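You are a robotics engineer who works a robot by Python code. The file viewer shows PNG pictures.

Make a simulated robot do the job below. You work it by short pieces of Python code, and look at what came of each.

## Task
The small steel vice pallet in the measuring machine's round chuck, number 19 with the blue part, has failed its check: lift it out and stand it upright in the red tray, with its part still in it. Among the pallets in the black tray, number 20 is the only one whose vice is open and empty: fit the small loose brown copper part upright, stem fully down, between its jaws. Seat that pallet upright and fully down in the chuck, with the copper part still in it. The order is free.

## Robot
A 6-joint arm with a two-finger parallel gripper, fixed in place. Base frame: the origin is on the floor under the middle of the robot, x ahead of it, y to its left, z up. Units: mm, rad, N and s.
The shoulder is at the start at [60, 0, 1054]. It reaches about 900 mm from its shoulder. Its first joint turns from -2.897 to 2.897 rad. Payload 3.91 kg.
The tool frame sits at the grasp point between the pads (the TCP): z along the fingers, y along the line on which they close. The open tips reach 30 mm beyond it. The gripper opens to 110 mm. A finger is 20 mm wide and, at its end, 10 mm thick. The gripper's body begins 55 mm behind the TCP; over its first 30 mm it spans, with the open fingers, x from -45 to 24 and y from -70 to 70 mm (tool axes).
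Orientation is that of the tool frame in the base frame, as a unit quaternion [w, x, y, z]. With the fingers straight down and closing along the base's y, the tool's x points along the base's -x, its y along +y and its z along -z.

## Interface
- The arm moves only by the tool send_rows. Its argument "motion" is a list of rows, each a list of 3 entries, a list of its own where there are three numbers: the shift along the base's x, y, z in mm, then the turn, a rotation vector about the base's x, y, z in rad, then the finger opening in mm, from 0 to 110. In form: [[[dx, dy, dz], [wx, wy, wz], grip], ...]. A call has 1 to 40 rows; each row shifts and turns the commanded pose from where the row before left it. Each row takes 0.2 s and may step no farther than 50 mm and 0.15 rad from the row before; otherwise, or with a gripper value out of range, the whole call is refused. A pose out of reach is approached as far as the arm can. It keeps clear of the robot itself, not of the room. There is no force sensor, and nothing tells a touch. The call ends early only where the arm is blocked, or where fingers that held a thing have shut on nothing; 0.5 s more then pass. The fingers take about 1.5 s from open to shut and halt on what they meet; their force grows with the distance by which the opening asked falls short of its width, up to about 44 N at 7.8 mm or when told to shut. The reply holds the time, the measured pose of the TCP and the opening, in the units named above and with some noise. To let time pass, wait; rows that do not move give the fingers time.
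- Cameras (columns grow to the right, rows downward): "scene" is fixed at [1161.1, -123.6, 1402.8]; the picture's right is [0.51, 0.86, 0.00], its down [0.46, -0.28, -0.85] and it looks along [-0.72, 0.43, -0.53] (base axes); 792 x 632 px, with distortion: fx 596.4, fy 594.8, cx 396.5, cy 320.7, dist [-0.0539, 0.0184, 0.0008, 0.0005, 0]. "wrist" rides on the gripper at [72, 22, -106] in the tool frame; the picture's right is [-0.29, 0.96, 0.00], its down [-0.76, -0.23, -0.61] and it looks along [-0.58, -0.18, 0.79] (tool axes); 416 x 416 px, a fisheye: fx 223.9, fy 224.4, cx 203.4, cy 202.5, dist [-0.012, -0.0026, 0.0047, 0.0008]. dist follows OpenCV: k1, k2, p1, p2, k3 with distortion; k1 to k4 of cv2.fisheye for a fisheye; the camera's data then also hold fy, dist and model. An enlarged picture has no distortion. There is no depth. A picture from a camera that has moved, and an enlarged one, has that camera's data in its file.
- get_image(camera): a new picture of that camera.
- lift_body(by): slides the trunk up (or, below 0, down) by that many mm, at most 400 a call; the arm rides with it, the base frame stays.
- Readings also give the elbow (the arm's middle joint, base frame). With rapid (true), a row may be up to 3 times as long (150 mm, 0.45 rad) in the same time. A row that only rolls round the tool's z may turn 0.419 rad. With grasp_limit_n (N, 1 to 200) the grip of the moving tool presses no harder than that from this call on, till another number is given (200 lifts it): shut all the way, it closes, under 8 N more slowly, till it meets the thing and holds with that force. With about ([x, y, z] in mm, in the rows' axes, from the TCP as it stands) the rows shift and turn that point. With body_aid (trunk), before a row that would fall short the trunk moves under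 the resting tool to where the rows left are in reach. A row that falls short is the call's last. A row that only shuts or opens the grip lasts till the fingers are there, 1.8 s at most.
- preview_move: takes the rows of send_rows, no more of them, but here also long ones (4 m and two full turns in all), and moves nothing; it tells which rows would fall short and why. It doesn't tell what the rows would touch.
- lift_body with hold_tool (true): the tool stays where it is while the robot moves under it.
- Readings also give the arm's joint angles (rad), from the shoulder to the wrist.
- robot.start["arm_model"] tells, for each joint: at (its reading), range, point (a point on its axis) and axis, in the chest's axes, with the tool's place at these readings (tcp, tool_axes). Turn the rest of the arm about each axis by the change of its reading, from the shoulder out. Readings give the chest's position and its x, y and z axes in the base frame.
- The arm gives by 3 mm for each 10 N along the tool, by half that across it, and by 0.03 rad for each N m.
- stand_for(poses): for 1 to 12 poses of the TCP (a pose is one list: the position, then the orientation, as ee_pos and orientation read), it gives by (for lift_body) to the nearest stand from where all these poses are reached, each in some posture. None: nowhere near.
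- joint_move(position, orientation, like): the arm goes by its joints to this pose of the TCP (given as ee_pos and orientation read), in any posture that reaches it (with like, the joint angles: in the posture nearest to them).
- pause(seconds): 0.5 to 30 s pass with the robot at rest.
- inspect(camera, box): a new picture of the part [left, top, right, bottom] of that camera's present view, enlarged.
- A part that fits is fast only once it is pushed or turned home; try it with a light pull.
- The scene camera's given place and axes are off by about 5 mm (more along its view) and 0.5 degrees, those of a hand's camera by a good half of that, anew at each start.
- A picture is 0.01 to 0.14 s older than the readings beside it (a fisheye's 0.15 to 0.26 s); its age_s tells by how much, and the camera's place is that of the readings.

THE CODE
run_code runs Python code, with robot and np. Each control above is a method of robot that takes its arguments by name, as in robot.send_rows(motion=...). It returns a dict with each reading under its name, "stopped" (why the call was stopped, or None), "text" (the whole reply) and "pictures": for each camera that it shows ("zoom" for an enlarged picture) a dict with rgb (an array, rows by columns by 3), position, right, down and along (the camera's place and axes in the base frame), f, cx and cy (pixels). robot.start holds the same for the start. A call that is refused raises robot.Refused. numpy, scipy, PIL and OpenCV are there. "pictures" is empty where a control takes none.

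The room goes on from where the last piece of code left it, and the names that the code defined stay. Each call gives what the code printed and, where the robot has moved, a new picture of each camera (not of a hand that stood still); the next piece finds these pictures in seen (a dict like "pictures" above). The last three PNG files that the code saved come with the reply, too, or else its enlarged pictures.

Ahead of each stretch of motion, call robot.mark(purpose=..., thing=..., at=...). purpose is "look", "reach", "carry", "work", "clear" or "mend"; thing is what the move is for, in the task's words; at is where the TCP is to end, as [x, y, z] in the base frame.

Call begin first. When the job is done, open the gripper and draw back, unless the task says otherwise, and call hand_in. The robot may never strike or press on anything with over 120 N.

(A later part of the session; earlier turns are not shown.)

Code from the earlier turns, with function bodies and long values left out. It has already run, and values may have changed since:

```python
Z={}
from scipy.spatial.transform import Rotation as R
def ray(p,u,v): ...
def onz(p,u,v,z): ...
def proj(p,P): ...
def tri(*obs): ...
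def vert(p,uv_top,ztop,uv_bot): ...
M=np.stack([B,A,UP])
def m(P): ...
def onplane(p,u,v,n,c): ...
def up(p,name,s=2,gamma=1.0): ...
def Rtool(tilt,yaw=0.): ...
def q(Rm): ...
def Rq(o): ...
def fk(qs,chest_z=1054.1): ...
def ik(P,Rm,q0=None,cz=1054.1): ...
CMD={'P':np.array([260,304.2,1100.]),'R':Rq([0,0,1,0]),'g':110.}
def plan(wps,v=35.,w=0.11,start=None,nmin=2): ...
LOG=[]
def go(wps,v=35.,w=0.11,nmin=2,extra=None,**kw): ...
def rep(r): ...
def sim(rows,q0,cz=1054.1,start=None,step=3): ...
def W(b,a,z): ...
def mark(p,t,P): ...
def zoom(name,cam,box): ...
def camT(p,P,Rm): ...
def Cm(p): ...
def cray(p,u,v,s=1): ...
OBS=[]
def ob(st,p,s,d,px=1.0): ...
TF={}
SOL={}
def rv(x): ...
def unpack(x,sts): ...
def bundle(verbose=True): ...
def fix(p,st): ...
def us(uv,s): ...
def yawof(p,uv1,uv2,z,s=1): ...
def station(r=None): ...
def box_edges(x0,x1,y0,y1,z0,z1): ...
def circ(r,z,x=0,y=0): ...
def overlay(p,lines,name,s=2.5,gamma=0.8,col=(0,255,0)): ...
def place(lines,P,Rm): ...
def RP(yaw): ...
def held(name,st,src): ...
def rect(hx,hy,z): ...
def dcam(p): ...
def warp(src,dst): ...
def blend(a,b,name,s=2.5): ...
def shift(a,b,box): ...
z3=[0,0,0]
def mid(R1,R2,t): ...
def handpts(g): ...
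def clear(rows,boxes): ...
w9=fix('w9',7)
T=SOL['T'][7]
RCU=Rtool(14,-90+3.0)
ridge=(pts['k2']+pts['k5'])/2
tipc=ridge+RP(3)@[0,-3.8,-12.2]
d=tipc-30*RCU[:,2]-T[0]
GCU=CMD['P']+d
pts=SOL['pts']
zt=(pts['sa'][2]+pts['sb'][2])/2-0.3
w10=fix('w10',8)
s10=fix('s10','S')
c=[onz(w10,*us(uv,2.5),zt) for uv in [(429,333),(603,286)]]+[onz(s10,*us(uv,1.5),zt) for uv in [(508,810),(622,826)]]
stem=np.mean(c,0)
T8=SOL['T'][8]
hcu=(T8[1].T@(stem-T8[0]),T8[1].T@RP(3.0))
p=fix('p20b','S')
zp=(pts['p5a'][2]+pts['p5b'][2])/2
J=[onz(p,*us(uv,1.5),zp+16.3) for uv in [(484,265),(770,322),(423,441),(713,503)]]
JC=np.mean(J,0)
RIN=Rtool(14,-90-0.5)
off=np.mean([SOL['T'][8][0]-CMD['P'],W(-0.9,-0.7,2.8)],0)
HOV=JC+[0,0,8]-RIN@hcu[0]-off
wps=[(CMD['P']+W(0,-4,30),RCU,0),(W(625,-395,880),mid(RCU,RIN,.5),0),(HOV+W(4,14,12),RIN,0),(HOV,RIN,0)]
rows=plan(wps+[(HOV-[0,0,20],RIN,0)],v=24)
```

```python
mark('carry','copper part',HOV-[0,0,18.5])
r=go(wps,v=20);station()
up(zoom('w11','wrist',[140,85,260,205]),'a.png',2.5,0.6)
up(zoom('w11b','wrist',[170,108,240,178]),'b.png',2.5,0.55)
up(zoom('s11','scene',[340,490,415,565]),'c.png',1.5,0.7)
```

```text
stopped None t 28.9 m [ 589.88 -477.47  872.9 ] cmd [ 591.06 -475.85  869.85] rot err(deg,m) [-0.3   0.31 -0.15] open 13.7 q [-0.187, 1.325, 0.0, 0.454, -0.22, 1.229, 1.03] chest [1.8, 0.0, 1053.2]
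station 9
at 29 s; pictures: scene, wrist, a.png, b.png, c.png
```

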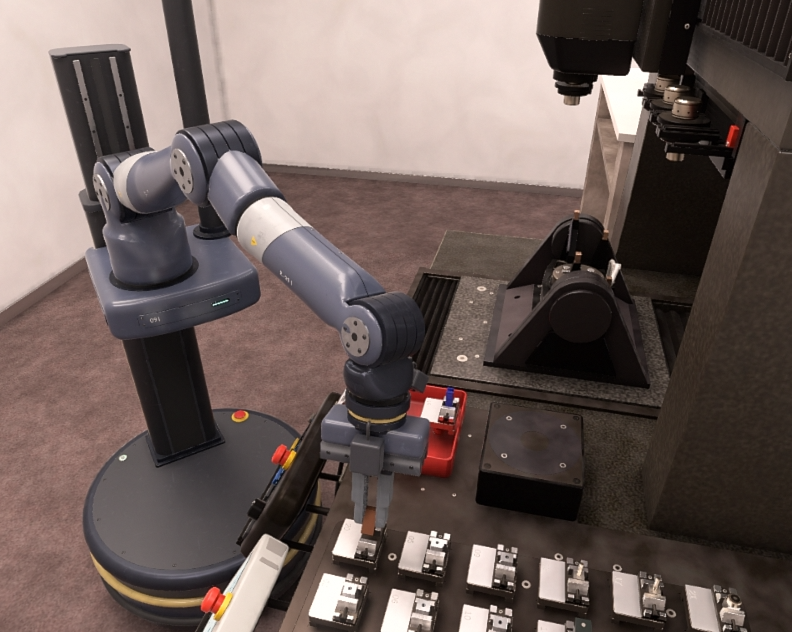

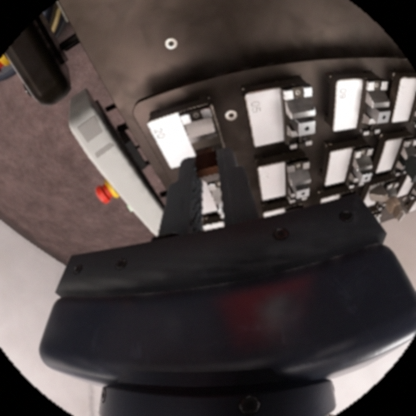

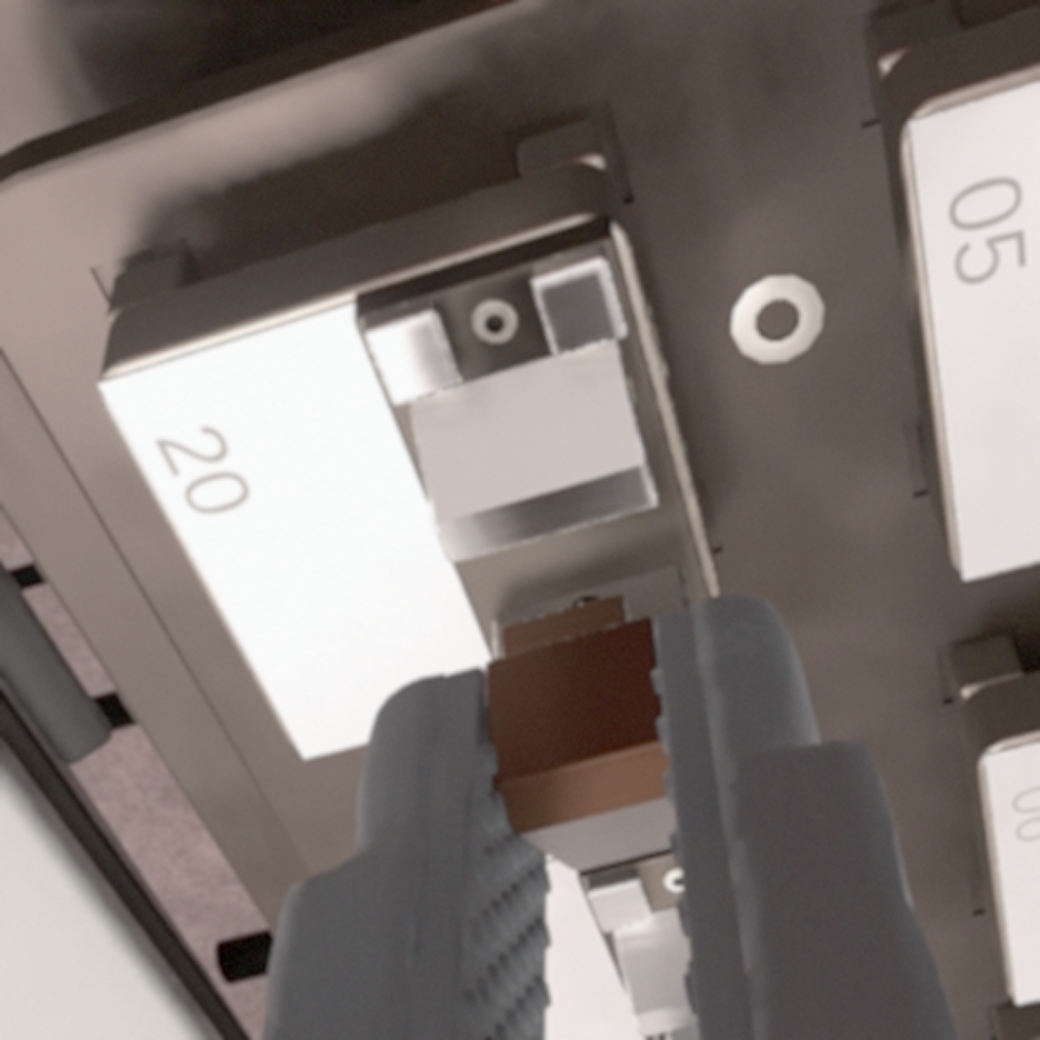

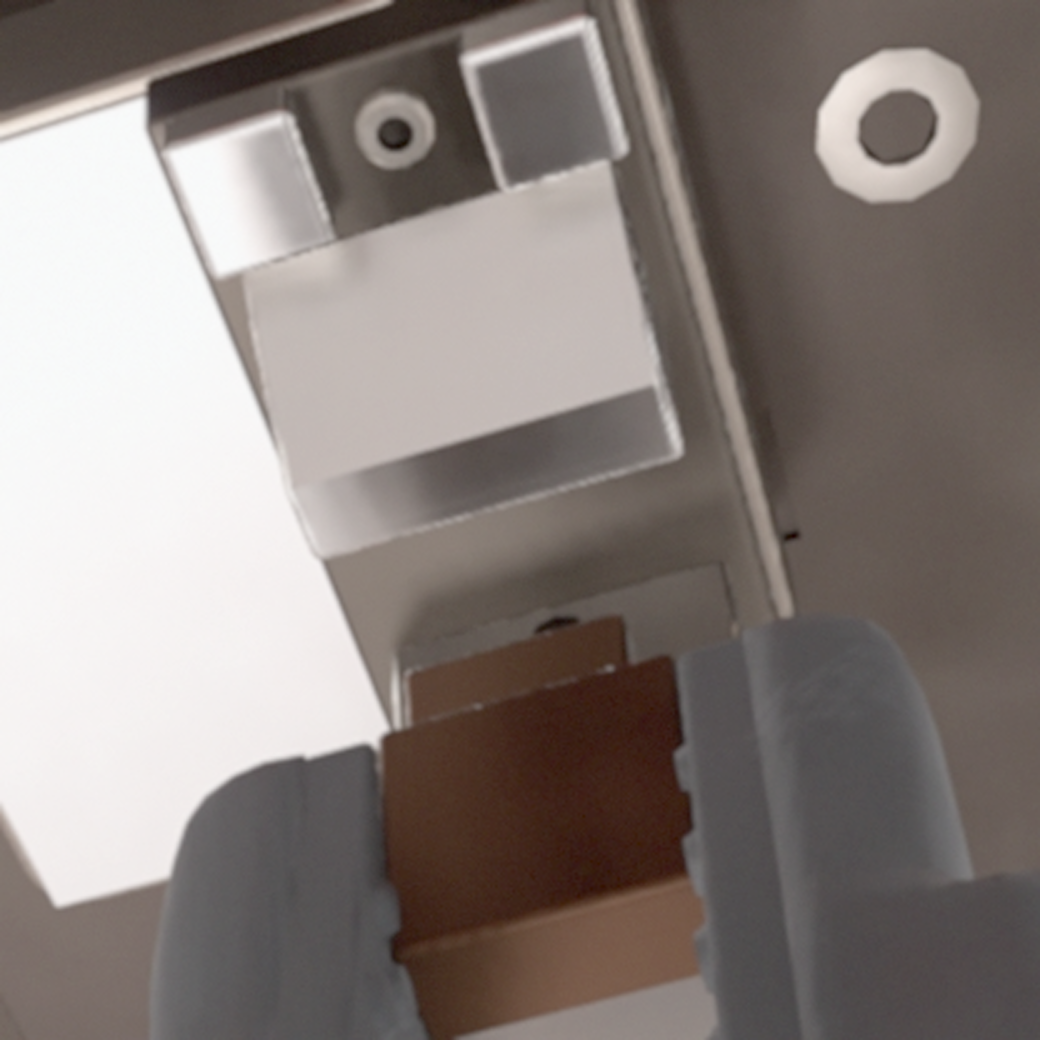

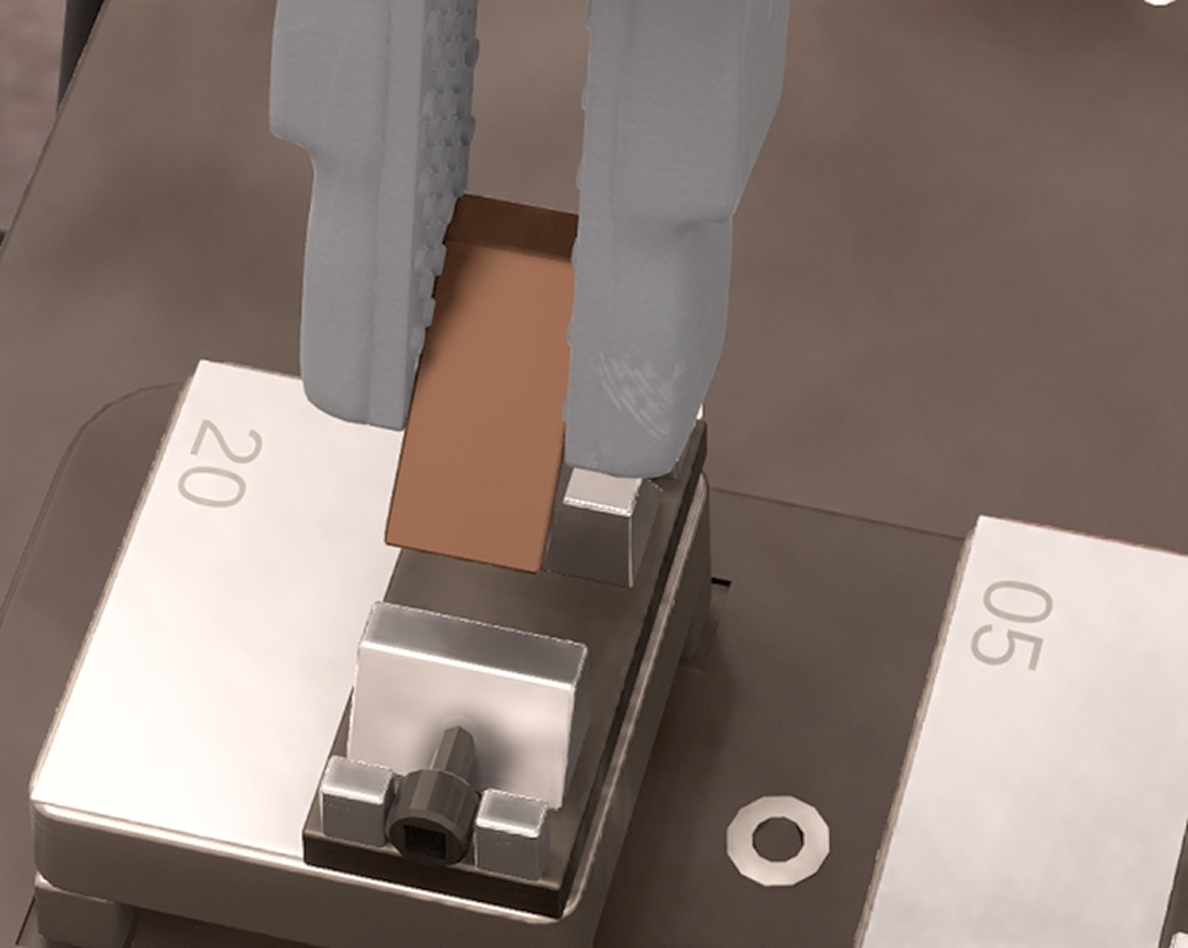

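```python
ob(9,'w11',2.5,dict(bw=(777,319),vs=(495,321),q1=(100,385),q2=(304,760),p5b=(906,120),p5a=(963,582),h1=(580,872),h2=(517,834),h3=(496,780)),1)
ob(9,'w11b',2.5,dict(j1=(321,560),j2=(684,456),j3=(660,384),vs=(395,130),bw=(897,126)),1.2)
ob(9,seen['wrist'],1,dict(tw=(171,44)),0.6)
ob('S','p20b',1.5,dict(j1=(484,266),j2=(771,323),j3=(786,267),vs=(692,196),q1=(185,113)),1.5)
ob('S','s11',1.5,dict(q1=(201,359),q2=(31,799),h1=(385,542),h2=(446,239),h3=(462,194),bw=(778,840),p5b=(978,516)),1.5)
for a_,b_ in [('g1','h1'),('g2','h2'),('g3','h3')]: pass
bundle();pts=SOL['pts'];T8,T9=SOL['T'][8],SOL['T'][9]
for k in ['j1','j2','j3','vs','q1','q2','p5a','p5b','bw','h1','h2','h3']: print(k,m(pts[k]))
for a_,b_ in [('g1','h1'),('g2','h2'),('g3','h3')]: print(T8[1].T@(pts[a_]-T8[0]),T9[1].T@(pts[b_]-T9[0]))
zt=(pts['sa'][2]+pts['sb'][2])/2-0.3
w10=fix('w10',8);s10=fix('s10','S')
c=[onz(w10,*us(uv,2.5),zt) for uv in [(429,333),(603,286)]]+[onz(s10,*us(uv,1.5),zt) for uv in [(508,810),(622,826)]]
cT=[T8[1].T@(x-T8[0]) for x in c];c9=[T9[0]+T9[1]@x for x in cT];print('stem now',[m(x) for x in c9],m(np.mean(c9,0)))
zj=(pts['j1'][2]+pts['j2'][2])/2;p=fix('p20b','S')
J=[onz(p,*us(uv,1.5),zj) for uv in [(484,266),(771,323),(423,441),(713,503)]];print('jaws',[m(x) for x in J]);JC=np.mean(J,0);print(m(JC))
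wb=fix('w11b',9);print('mov jaw foot',[m(onz(wb,*us(uv,2.5),zj-10.3)) for uv in [(400,650),(722,563)]],'fixed foot',[m(x) for x in vert(p,us((771,323),1.5),zj,us((770,422),1.5))])
print('part rot',np.degrees(R.from_matrix(M@T9[1]@T8[1].T@RP(3)).as_rotvec()))
```

```text
scene [ 1.5 -5.3 -0.6  3.3  0.3 -6.8] [1.7 1.6 2.1 1.9 2.2 1.4] mount [-1.6 -4.9  1.3  3.5  0.2 -1.9] [0.4 0.3 0.3 1.9 2.3 1.5]
st 0 [ 0.34  0.23 -0.2 ] [ 1.1 -0.6 -0.6]
st 1 [ 0.46 -0.42 -0.95] [ 0.8  1.1 -1. ]
st 2 [-0.11  0.39  0.79] [-0.1  0.7 -0. ]
st 3 [-0.51  0.15 -0.61] [ 0.4 -0.4 -0.9]
st 4 [-0.38 -0.07  0.4 ] [ 1.  -2.  -0.3]
st 5 [-1.07 -0.97 -0.58] [-1.2 -0.2 -0. ]
st 6 [0.6  1.23 0.24] [ 0.2 -0.1  1.5]
st 7 [ 0.06 -1.13  0.19] [-0.4  3.2  0.8]
st 8 [-0.03 -0.45 -0.14] [-0.1  0.1 -0.2]
st 9 [0.93 1.32 0.88] [ 0.3 -1.1  0.7]
rms 0.6154314833064432 [(7, 'fL2c', array([ 2.9, -0.7])), ('S', 'fL2c', array([-4.6, -1.1])), ('S', 'fR2c', array([-4.5, -0.9]))]
j1 [ 579.15 -478.79  819.78]
j2 [ 599.75 -478.95  819.89]
j3 [ 599.64 -474.23  819.98]
vs [ 589.57 -461.92  809.73]
q1 [ 550.4 -458.7  804. ]
q2 [ 549.63 -510.49  803.92]
p5a [ 628.86 -511.36  804.17]
p5b [ 629.38 -459.07  803.51]
bw [ 615.48 -485.26  784.56]
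h1 [ 583.28 -503.03  840.95]
h2 [ 583.12 -480.94  856.19]
h3 [ 583.14 -475.07  855.53]
[-16.36  -6.88  36.5 ] [-18.02  -7.1   38.5 ]
[ 0.94 -7.2  15.95] [-0.38 -7.56 18.29]
[ 6.72 -7.21 14.86] [ 5.47 -7.6  17.48]
stem now [array([ 583.38, -479.69,  830.11]), array([ 595.07, -480.  ,  830.04]), array([ 583.3 , -490.86,  830.22]), array([ 595.16, -490.98,  830.15])] [ 589.23 -485.38  830.13]
jaws [array([ 579.08, -478.82,  819.84]), array([ 599.81, -478.91,  819.84]), array([ 578.92, -493.75,  819.84]), array([ 599.59, -494.1 ,  819.84])]
[ 589.35 -486.39  819.84]
mov jaw foot [array([ 579.31, -493.67,  809.54]), array([ 599.33, -494.14,  809.54])] fixed foot [array([ 599.81, -478.91,  819.84]), array([ 599.62, -478.96,  809.28])]
part rot [-0.58  0.38 -0.52]
at 29 s; pictures: none, as the robot has not moved
```

```python
print([ (cray(Z['w10'],*a_,2.5)-cray(Z['w11'],*b_,2.5))*150 for a_,b_ in [((537,682),(580,872)),((419,557),(496,780)),((603,286),(623,596))]])
RIN2=rv(M.T@np.radians([0.35,-0.2,0]))@RIN
tgt=CMD['P']+W(0.45,0.25,-20.5)
mark('carry','copper part',tgt)
r=go([(CMD['P']+W(0.45,0.25,-6),RIN2,0),(tgt,RIN2,0)],v=4);station()
up(zoom('w12','wrist',[140,85,260,205]),'a.png',2.5,0.6)
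up(zoom('w12b','wrist',[170,115,240,185]),'b.png',2.5,0.55)
up(zoom('s12','scene',[340,490,415,565]),'c.png',1.5,0.7)
```

```text
[array([-0.3 , -0.24, -0.02]), array([-0.14,  0.18,  0.02]), array([-0.04, -0.22, -0.05])]
stopped None t 30.8 m [ 590.45 -476.77  853.5 ] cmd [ 591.51 -475.6   849.35] rot err(deg,m) [-0.21  0.07 -0.05] open 13.7 q [-0.187, 1.358, 0.0, 0.449, -0.213, 1.203, 1.035] chest [1.3, 0.0, 1053.4]
station 10
at 31 s; pictures: scene, wrist, a.png, b.png, c.png
```

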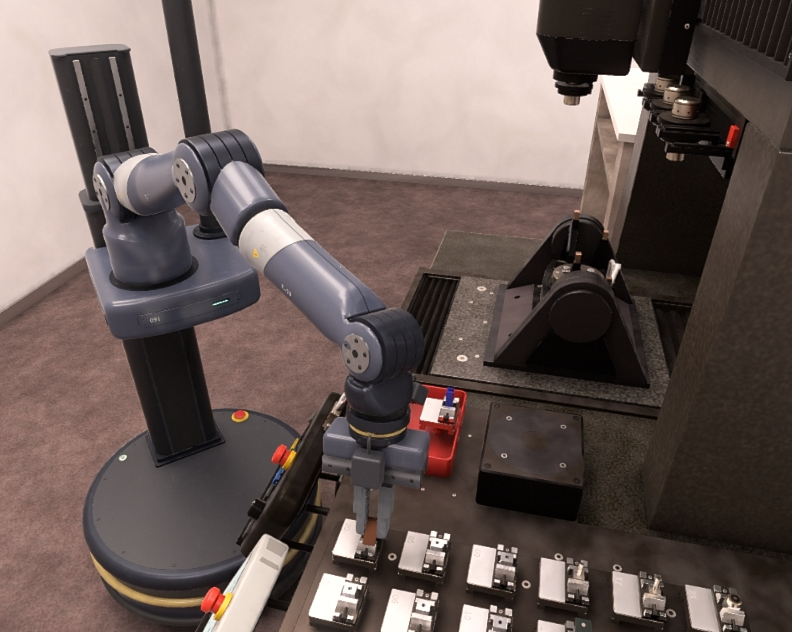

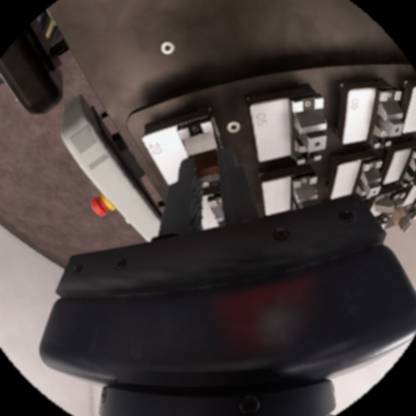

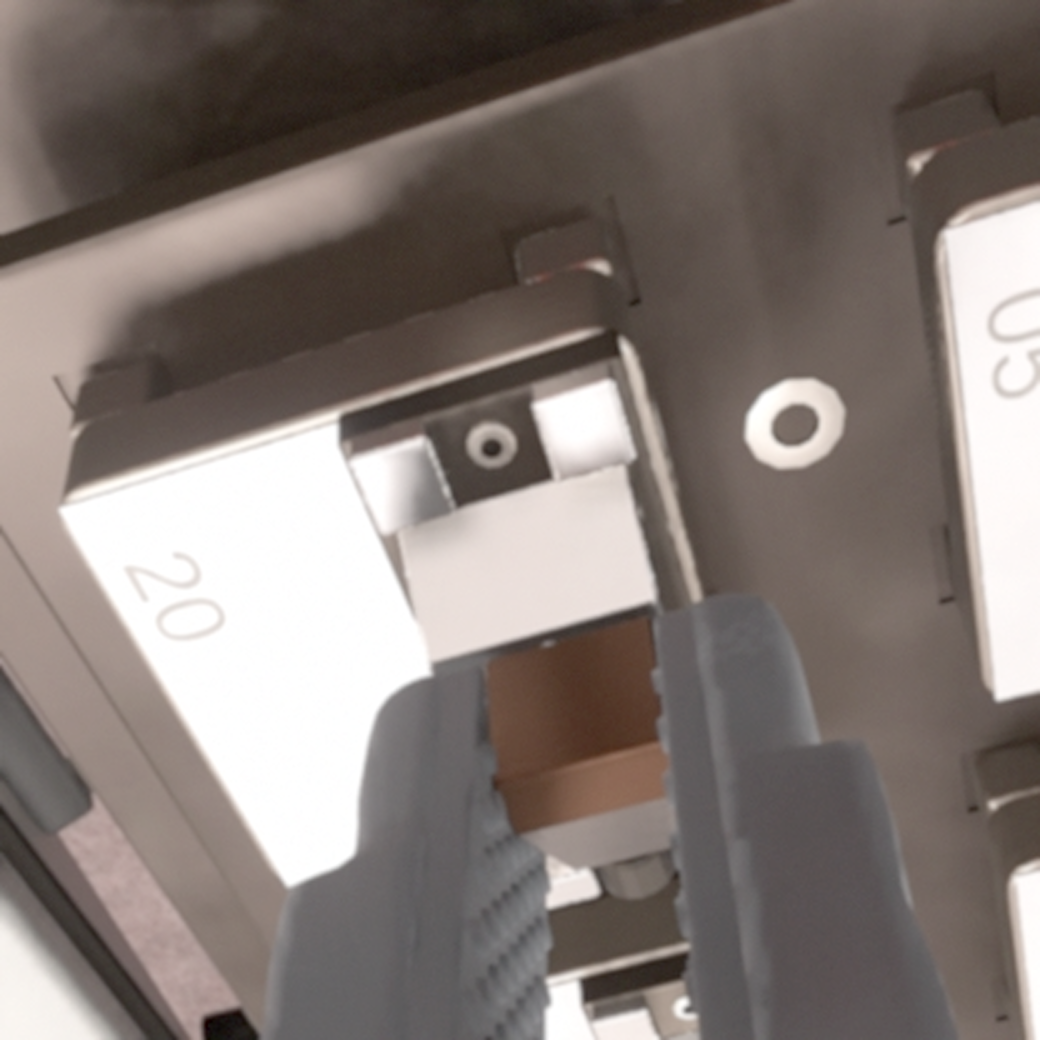

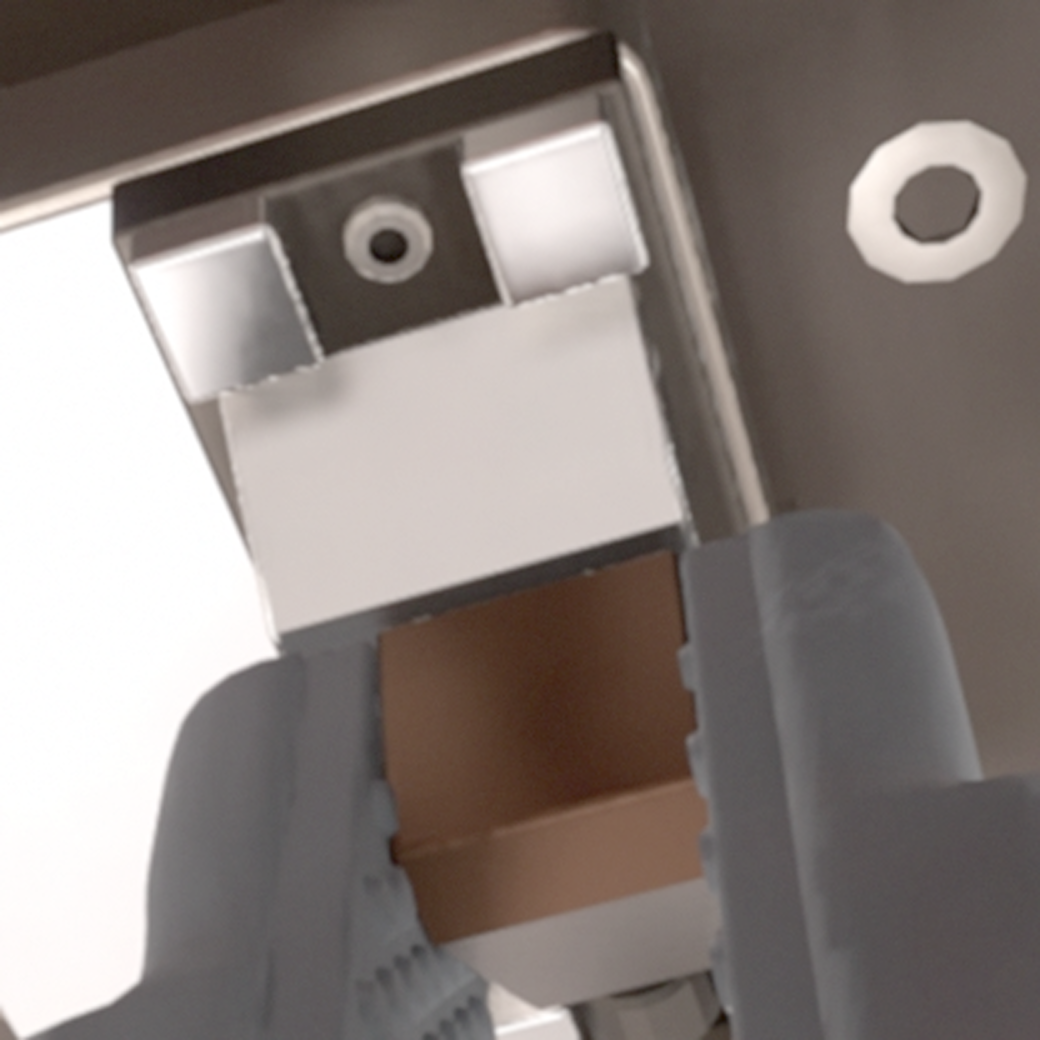

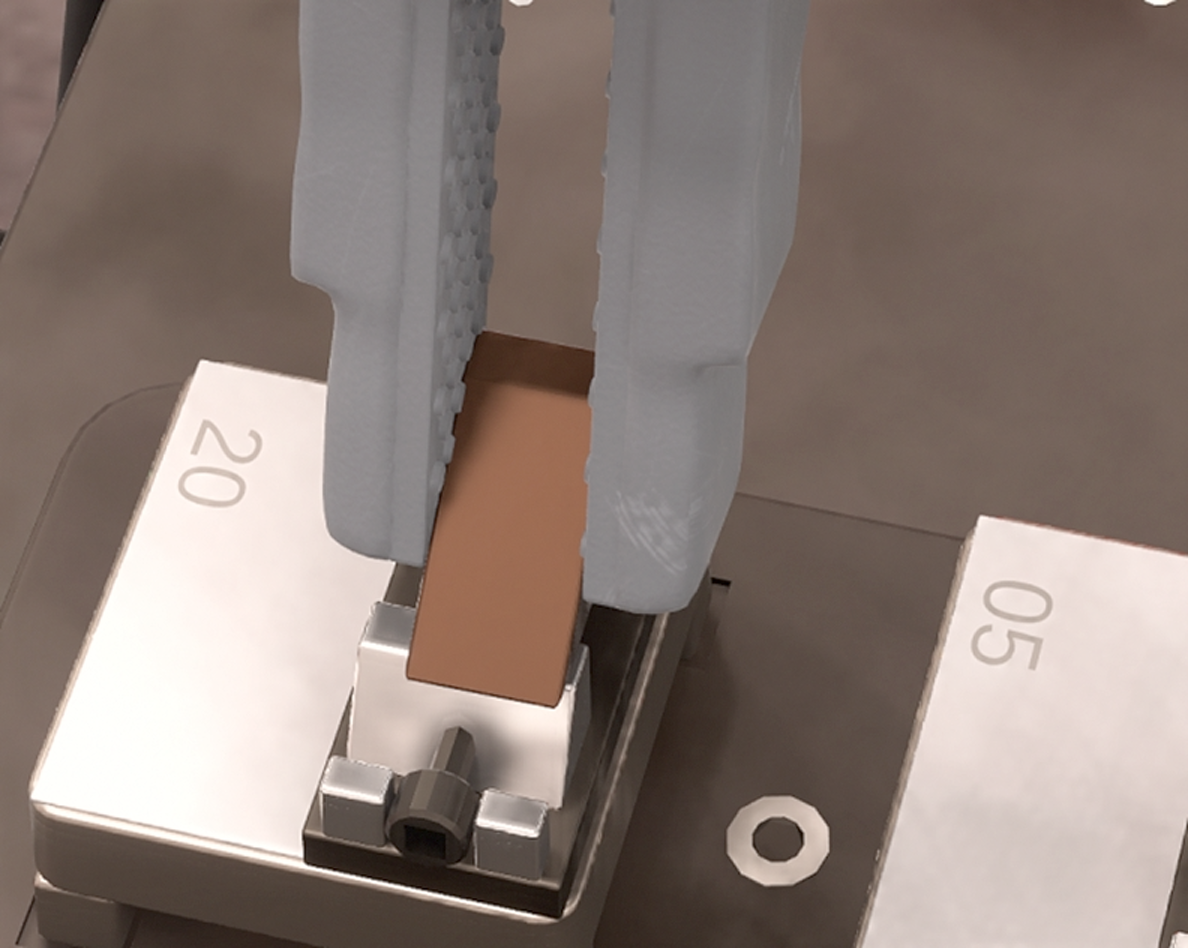

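```python
ob(10,'w12',2.5,dict(bw=(795,423),vs=(491,444),q1=(62,507),q2=(290,888),p5b=(941,232),p5a=(997,702),i1=(580,872),i2=(517,834),i3=(496,780)),1)
ob(10,'w12b',2.5,dict(j3=(686,519),vs=(388,241),bw=(936,203)),1.2)
ob(10,seen['wrist'],1,dict(tw=(167.5,48)),0.6)
ob('S','s12',1.5,dict(i1=(406,677),i2=(467,375),i3=(482,330)),1.5)
bundle();pts=SOL['pts']
for k in ['i1','i2','i3','h1','h2','h3','k1','k2','k3','j1','vs','sa','sb']: print(k,m(pts[k]))
print(m(SOL['T'][10][0]-SOL['T'][9][0]))
```

```text
scene [ 1.1 -5.6 -0.6  3.3  0.3 -7.2] [1.6 1.5 2.  1.8 2.1 1.3] mount [-1.5 -4.8  1.3  3.8 -0.1 -1.6] [0.3 0.3 0.3 1.8 2.2 1.4]
st 0 [ 0.34  0.31 -0.19] [ 1.4 -0.6 -0.6]
st 1 [ 0.47 -0.42 -0.96] [ 0.7  1.2 -1. ]
st 2 [-0.1   0.36  0.81] [-0.1  0.7  0. ]
st 3 [-0.5   0.11 -0.59] [ 0.4 -0.4 -0.9]
st 4 [-0.38 -0.09  0.4 ] [ 1.  -2.  -0.2]
st 5 [-1.22 -0.94 -0.54] [-1.1 -0.2 -0.1]
st 6 [0.46 1.27 0.29] [ 0.2 -0.2  1.4]
st 7 [-0.13 -1.1   0.24] [-0.4  3.2  0.8]
st 8 [-0.23 -0.44 -0.1 ] [-0.1  0.1 -0.2]
st 9 [0.69 1.39 0.99] [ 0.6 -1.   0.5]
st 10 [ 0.8  -0.27 -0.29] [-0.7 -0.2 -0. ]
rms 0.6000373007246241 [(7, 'fL2c', array([ 2.9, -0.7])), ('S', 'fL2c', array([-4.6, -1.1])), ('S', 'fR2c', array([-4.4, -0.9]))]
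i1 [ 584.26 -502.31  821.54]
i2 [ 584.14 -480.24  837.08]
i3 [ 584.15 -474.46  836.46]
h1 [ 583.02 -502.97  841.04]
h2 [ 582.87 -480.89  856.27]
h3 [ 582.9  -475.02  855.61]
k1 [ 636.48 -370.45  763.29]
k2 [ 635.47 -349.13  779.02]
k3 [ 635.07 -343.16  778.75]
j1 [ 578.9  -478.73  819.86]
vs [ 589.31 -461.86  809.79]
sa [ 626.61 -343.46  751.56]
sb [ 671.29 -344.36  751.99]
[  0.68  -0.96 -20.68]
at 31 s; pictures: none, as the robot has not moved
```

```python
P_in=CMD['P'].copy()
mark('work','copper part',P_in-[0,0,3.5])
r=go([(P_in-[0,0,3.5],RIN2,0)],v=2)
up(zoom('w13','wrist',[140,85,260,205]),'a.png',2.5,0.6)
up(zoom('s13','scene',[340,490,415,565]),'c.png',1.5,0.7)
print('cu',shift(Z['s12'],Z['s13'],(305,212,390,275)),'finger',shift(Z['s12'],Z['s13'],(205,320,270,385)),'pallet',shift(Z['s12'],Z['s13'],(100,230,190,350)),'w pallet',shift(Z['w12'],Z['w13'],(130,130,260,220)),'w cu',shift(Z['w12'],Z['w13'],(200,290,262,340)))
```

```text
stopped None t 31.7 m [ 590.52 -476.7   853.5 ] cmd [ 591.51 -475.6   845.85] rot err(deg,m) [-0.37  0.13 -0.1 ] open 13.7 q [-0.187, 1.358, 0.0, 0.447, -0.215, 1.203, 1.035] chest [1.0, -0.1, 1053.3]
cu (array([0.36, 0.05]), 0.994) finger (array([ 0.2 , -0.07]), 0.998) pallet (array([0.01, 0.  ]), 1.0) w pallet (array([-0.19,  0.23]), 0.997) w cu (array([-0.02, -0.01]), 0.999)
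at 32 s; pictures: scene, wrist, a.png, c.png
```

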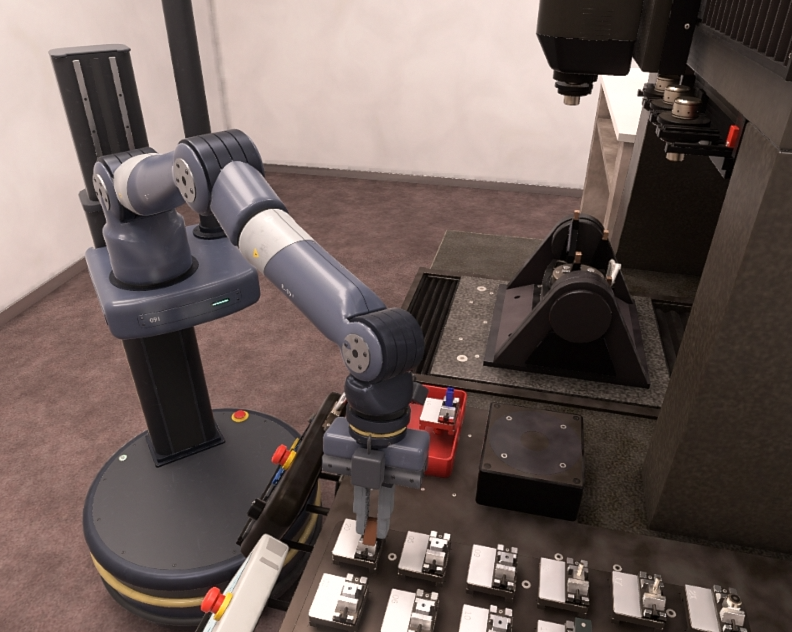

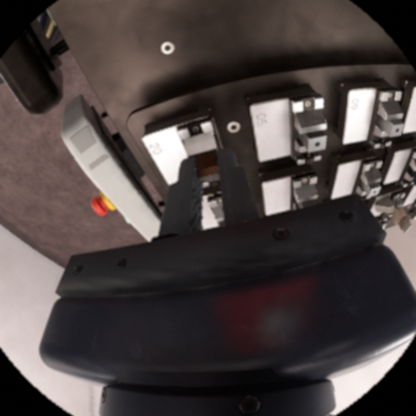

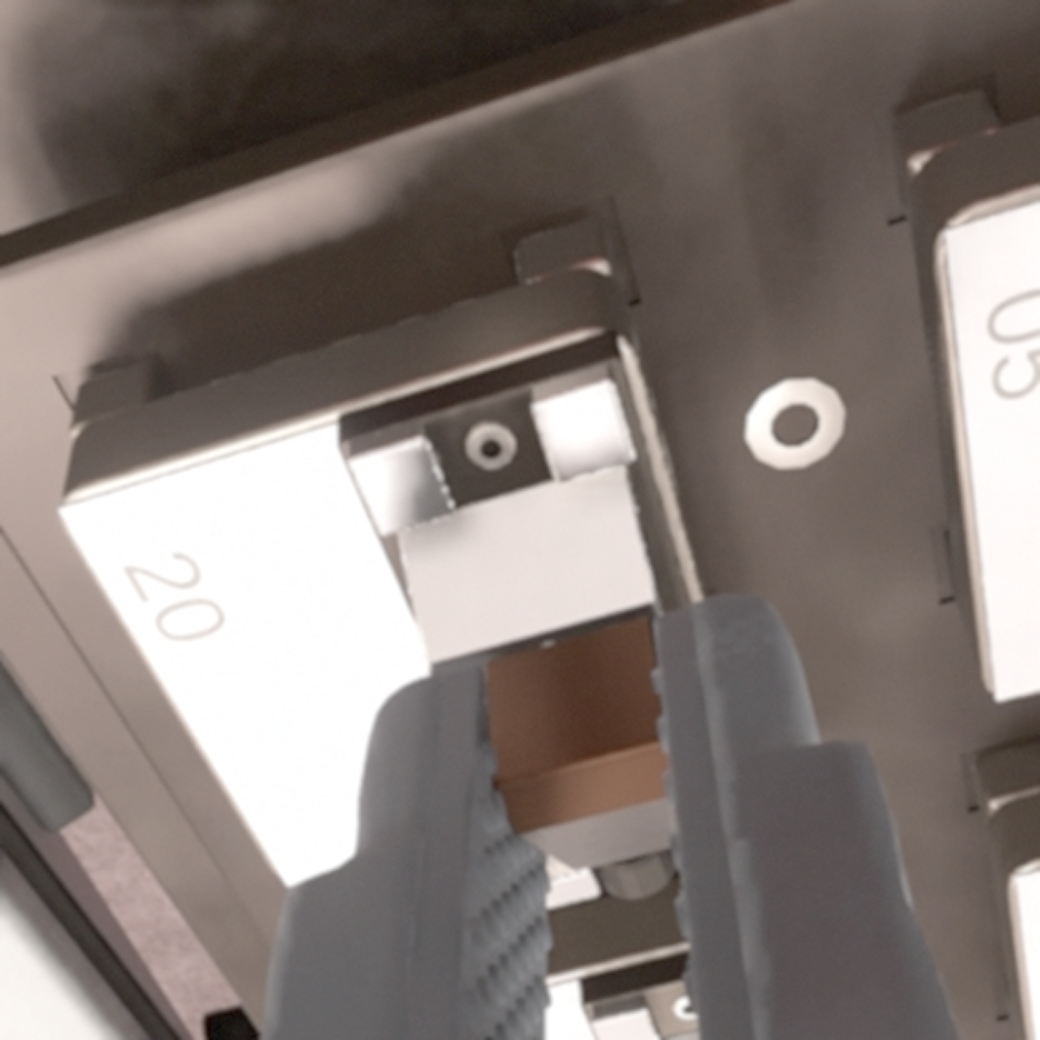

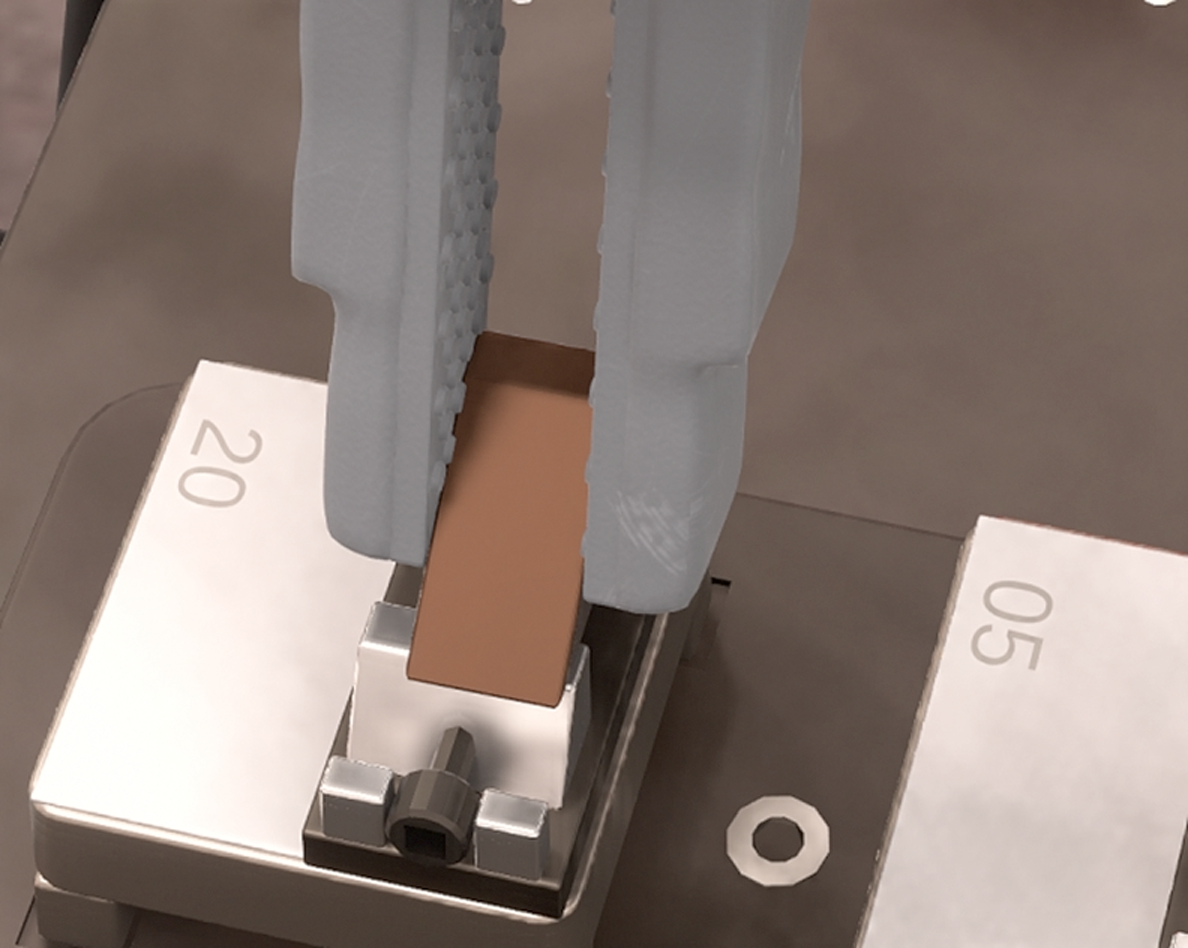

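```python
mark('clear','copper part',P_in+W(0,4,30))
rows=plan([(P_in+W(0,0,0.3),RIN2,0)],v=4)+[[z3,z3,12.5],[z3,z3,24.]]
st=dict(P=P_in+W(0,0,0.3),R=RIN2,g=24.)
r=go([(P_in+W(0,0,0.3),RIN2,0)],v=4,extra=[[z3,z3,24.]]+plan([(P_in+W(0,4,30),RIN2,40)],v=14,start=st));CMD['P']=P_in+W(0,4,30);rep(r);station()
up(zoom('w14','wrist',[140,75,260,195]),'a.png',2.5,0.6)
up(zoom('s14','scene',[340,490,415,565]),'c.png',1.5,0.7)
print('cu',shift(Z['s12'],Z['s14'],(262,420,385,480)))
p=fix('p20','S');c=[onz(p,*uv,804) for uv in [(279,114),(166,408),(526,482),(620,178),(99,575)]];print([m(x) for x in c]);P20=np.mean(c[:4],0);print(m(P20))
print(m(pts['q1']),m(pts['q2']),yawof(fix('w11',9),(100,385),(304,760),804,2.5),yawof(fix('w11',9),(100,385),(355,305),804,2.5),yawof(fix('w11b',9),(321,560),(684,456),820,2.5))
```

```text
stopped None t 34.4 m [ 591.42 -473.03  880.5 ] cmd [ 591.51 -475.6   849.65] rot err(deg,m) [ 0.15  0.08 -0.16] open 38.4 q [-0.192, 1.309, 0.0, 0.461, -0.206, 1.239, 1.031] chest [1.7, 0.0, 1053.2]
stopped None t 34.4 m [ 591.42 -473.03  880.5 ] cmd [ 591.51 -471.6   879.35] rot err(deg,m) [ 0.15  0.08 -0.16] open 38.4 q [-0.192, 1.309, 0.0, 0.461, -0.206, 1.239, 1.031] chest [1.7, 0.0, 1053.2]
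station 11
cu (array([-1.8 ,  0.41]), 0.957)
[array([ 550.01, -458.67,  804.  ]), array([ 549.46, -510.84,  804.  ]), array([ 601.79, -510.86,  804.  ]), array([ 602.4 , -458.39,  804.  ]), array([ 548.8 , -537.92,  804.  ])]
[ 575.92 -484.69  804.  ]
[ 550.15 -458.57  804.01] [ 549.39 -510.49  804.13] (np.float64(-1.12), array([ 550.16, -458.66,  804.  ]), array([ 549.15, -510.47,  804.  ])) (np.float64(-1.0), array([ 550.16, -458.66,  804.  ]), array([ 576.6 , -459.12,  804.  ])) (np.float64(-0.74), array([ 578.99, -478.62,  820.  ]), array([ 599.46, -478.89,  820.  ]))
at 34 s; pictures: scene, wrist, a.png, c.png
```

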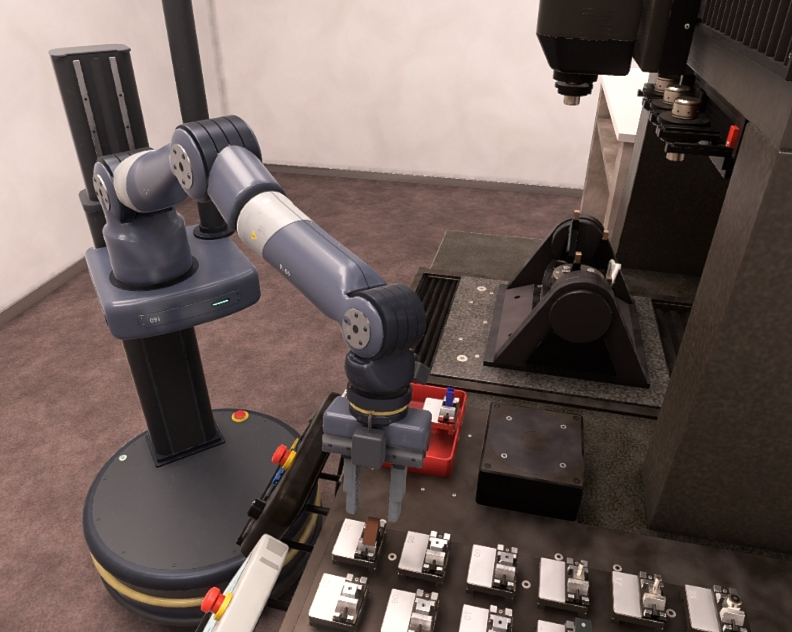

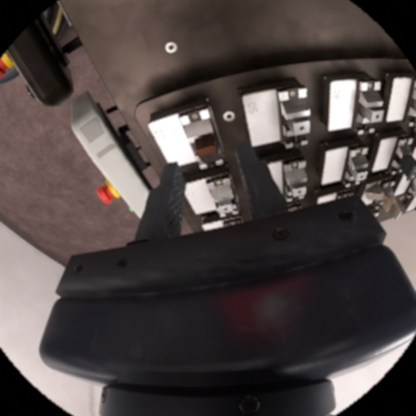

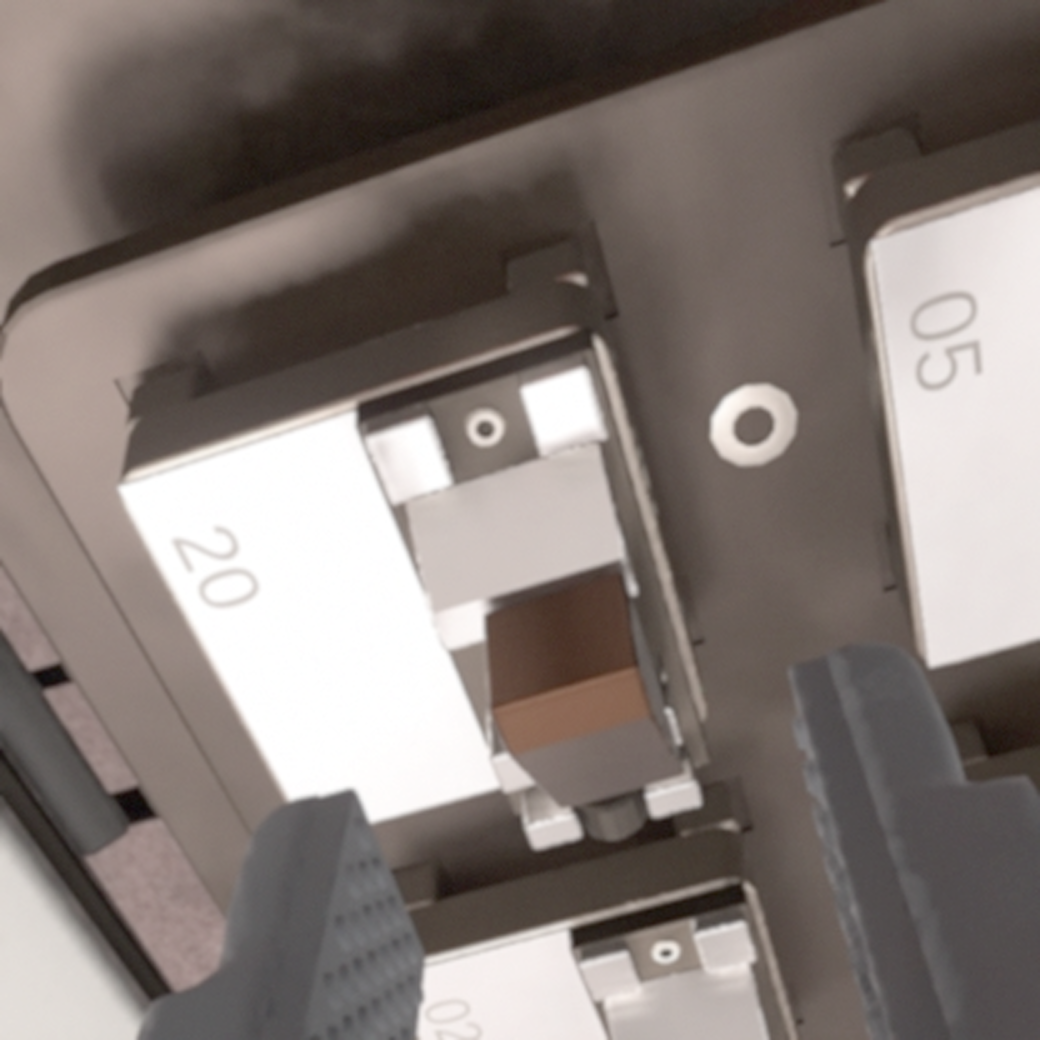

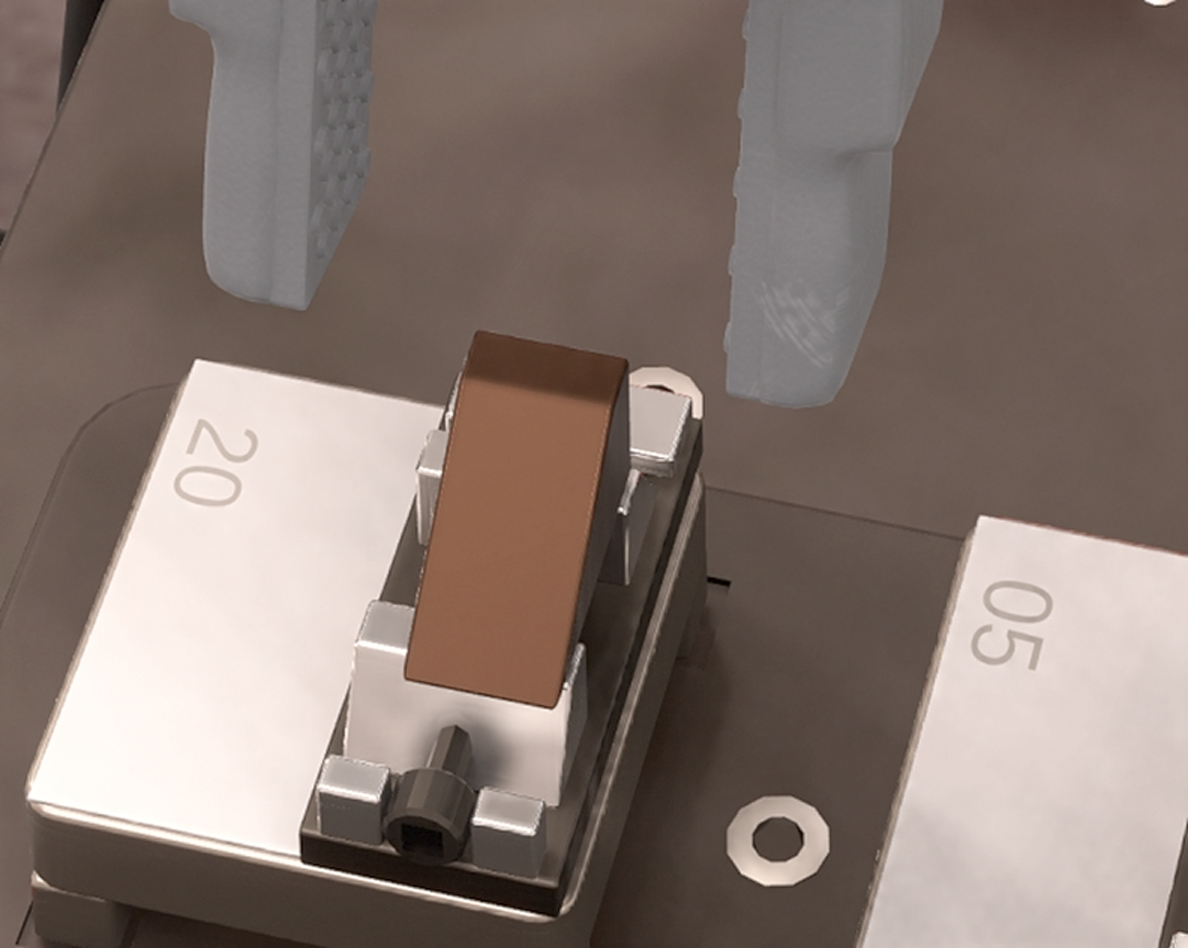

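```python
P20=W(575.5,-484.7,804.0)
RG2=Rtool(40,-0.7)
G20=P20+W(-16.8,0.2,17.6)-W(-0.6,-0.8,1.6)
SO=G20+W(-17,0.2,22)
BX2={'cu':([583,-503,804],[599,-474,838]),'p20':([548,-512,784],[603,-457,804]),'v20':([576,-512,804],[603,-457,820]),'p02':([547,-592,784],[602,-537,804]),'v02':([575,-592,804],[602,-537,830]),'p05':([628,-512,784],[683,-457,830])}
wps=[(W(565,-478,880),mid(RIN2,RG2,.5),58),(W(543,-484,862),mid(RIN2,RG2,.93),69),(SO,RG2,69)]
rows=plan(wps,v=20,w=0.115);clear(rows,BX2);sim(rows,np.array(LOG[-1]['joint angles']),step=2)
pv=robot.preview_move(motion=rows)['text'];print(pv);assert 'every row' in pv
mark('reach','pallet 20 with the copper part',G20)
r=go(wps,v=20,w=0.115);station()
up(zoom('w15','wrist',[135,75,280,220]),'a.png',2.5,0.65)
up(zoom('s15','scene',[305,490,415,590]),'c.png',1.5,0.7)
```

```text
cu [16, 16, 15, 15, 15, 16, 17, 19, 20, 21, 21, 21, 22, 22, 24, 21, 20]
p20 [43, 43, 42, 42, 41, 41, 41, 41, 41, 40, 40, 38, 35, 31, 27, 14, 10]
v20 [28, 28, 29, 29, 30, 30, 31, 31, 31, 31, 29, 27, 25, 23, 21, 13, 11]
p02 [68, 65, 62, 60, 57, 55, 54, 52, 50, 47, 44, 40, 36, 32, 27, 15, 12]
v02 [53, 51, 48, 45, 43, 40, 38, 36, 35, 33, 31, 29, 26, 22, 17, 10, 10]
p05 [19, 20, 22, 24, 26, 29, 31, 34, 37, 40, 43, 46, 50, 54, 57, 57, 58]
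0 [ 591. -472.  879.] [-0.19  1.3   0.48 -0.21  1.21  1.01] 0.0 0.03
2 [ 585. -473.  880.] [-0.18  1.22  0.66 -0.2   1.03  0.85] 0.0 0.11
4 [ 577. -475.  880.] [-0.15  1.15  0.81 -0.15  0.84  0.62] 0.0 0.12
6 [ 570. -477.  880.] [-0.12  1.11  0.93 -0.05  0.68  0.33] 0.0 0.15
8 [ 563. -478.  880.] [-0.08  1.08  1.02  0.14  0.56 -0.05] 0.0 0.2
10 [ 555. -481.  877.] [-0.03  1.07  1.07  0.41  0.51 -0.52] 0.0 0.24
12 [ 547. -483.  871.] [ 0.02  1.08  1.09  0.68  0.53 -1.  ] 0.0 0.23
14 [ 543. -484.  861.] [ 0.06  1.12  1.08  0.86  0.61 -1.38] 0.0 0.18
16 [ 542. -484.  842.] [ 0.07  1.17  1.05  0.93  0.65 -1.55] 0.0 0.04
every row is in reach
stopped None t 38.3 m [ 541.12 -486.07  843.7 ] cmd [ 542.3 -483.5  842. ] rot err(deg,m) [ 0.03  0.25 -0.1 ] open 67.5 q [0.079, 1.161, 0.0, 1.052, 0.929, 0.656, -1.545] chest [0.6, 0.3, 1054.3]
station 12
at 38 s; pictures: scene, wrist, a.png, c.png
```

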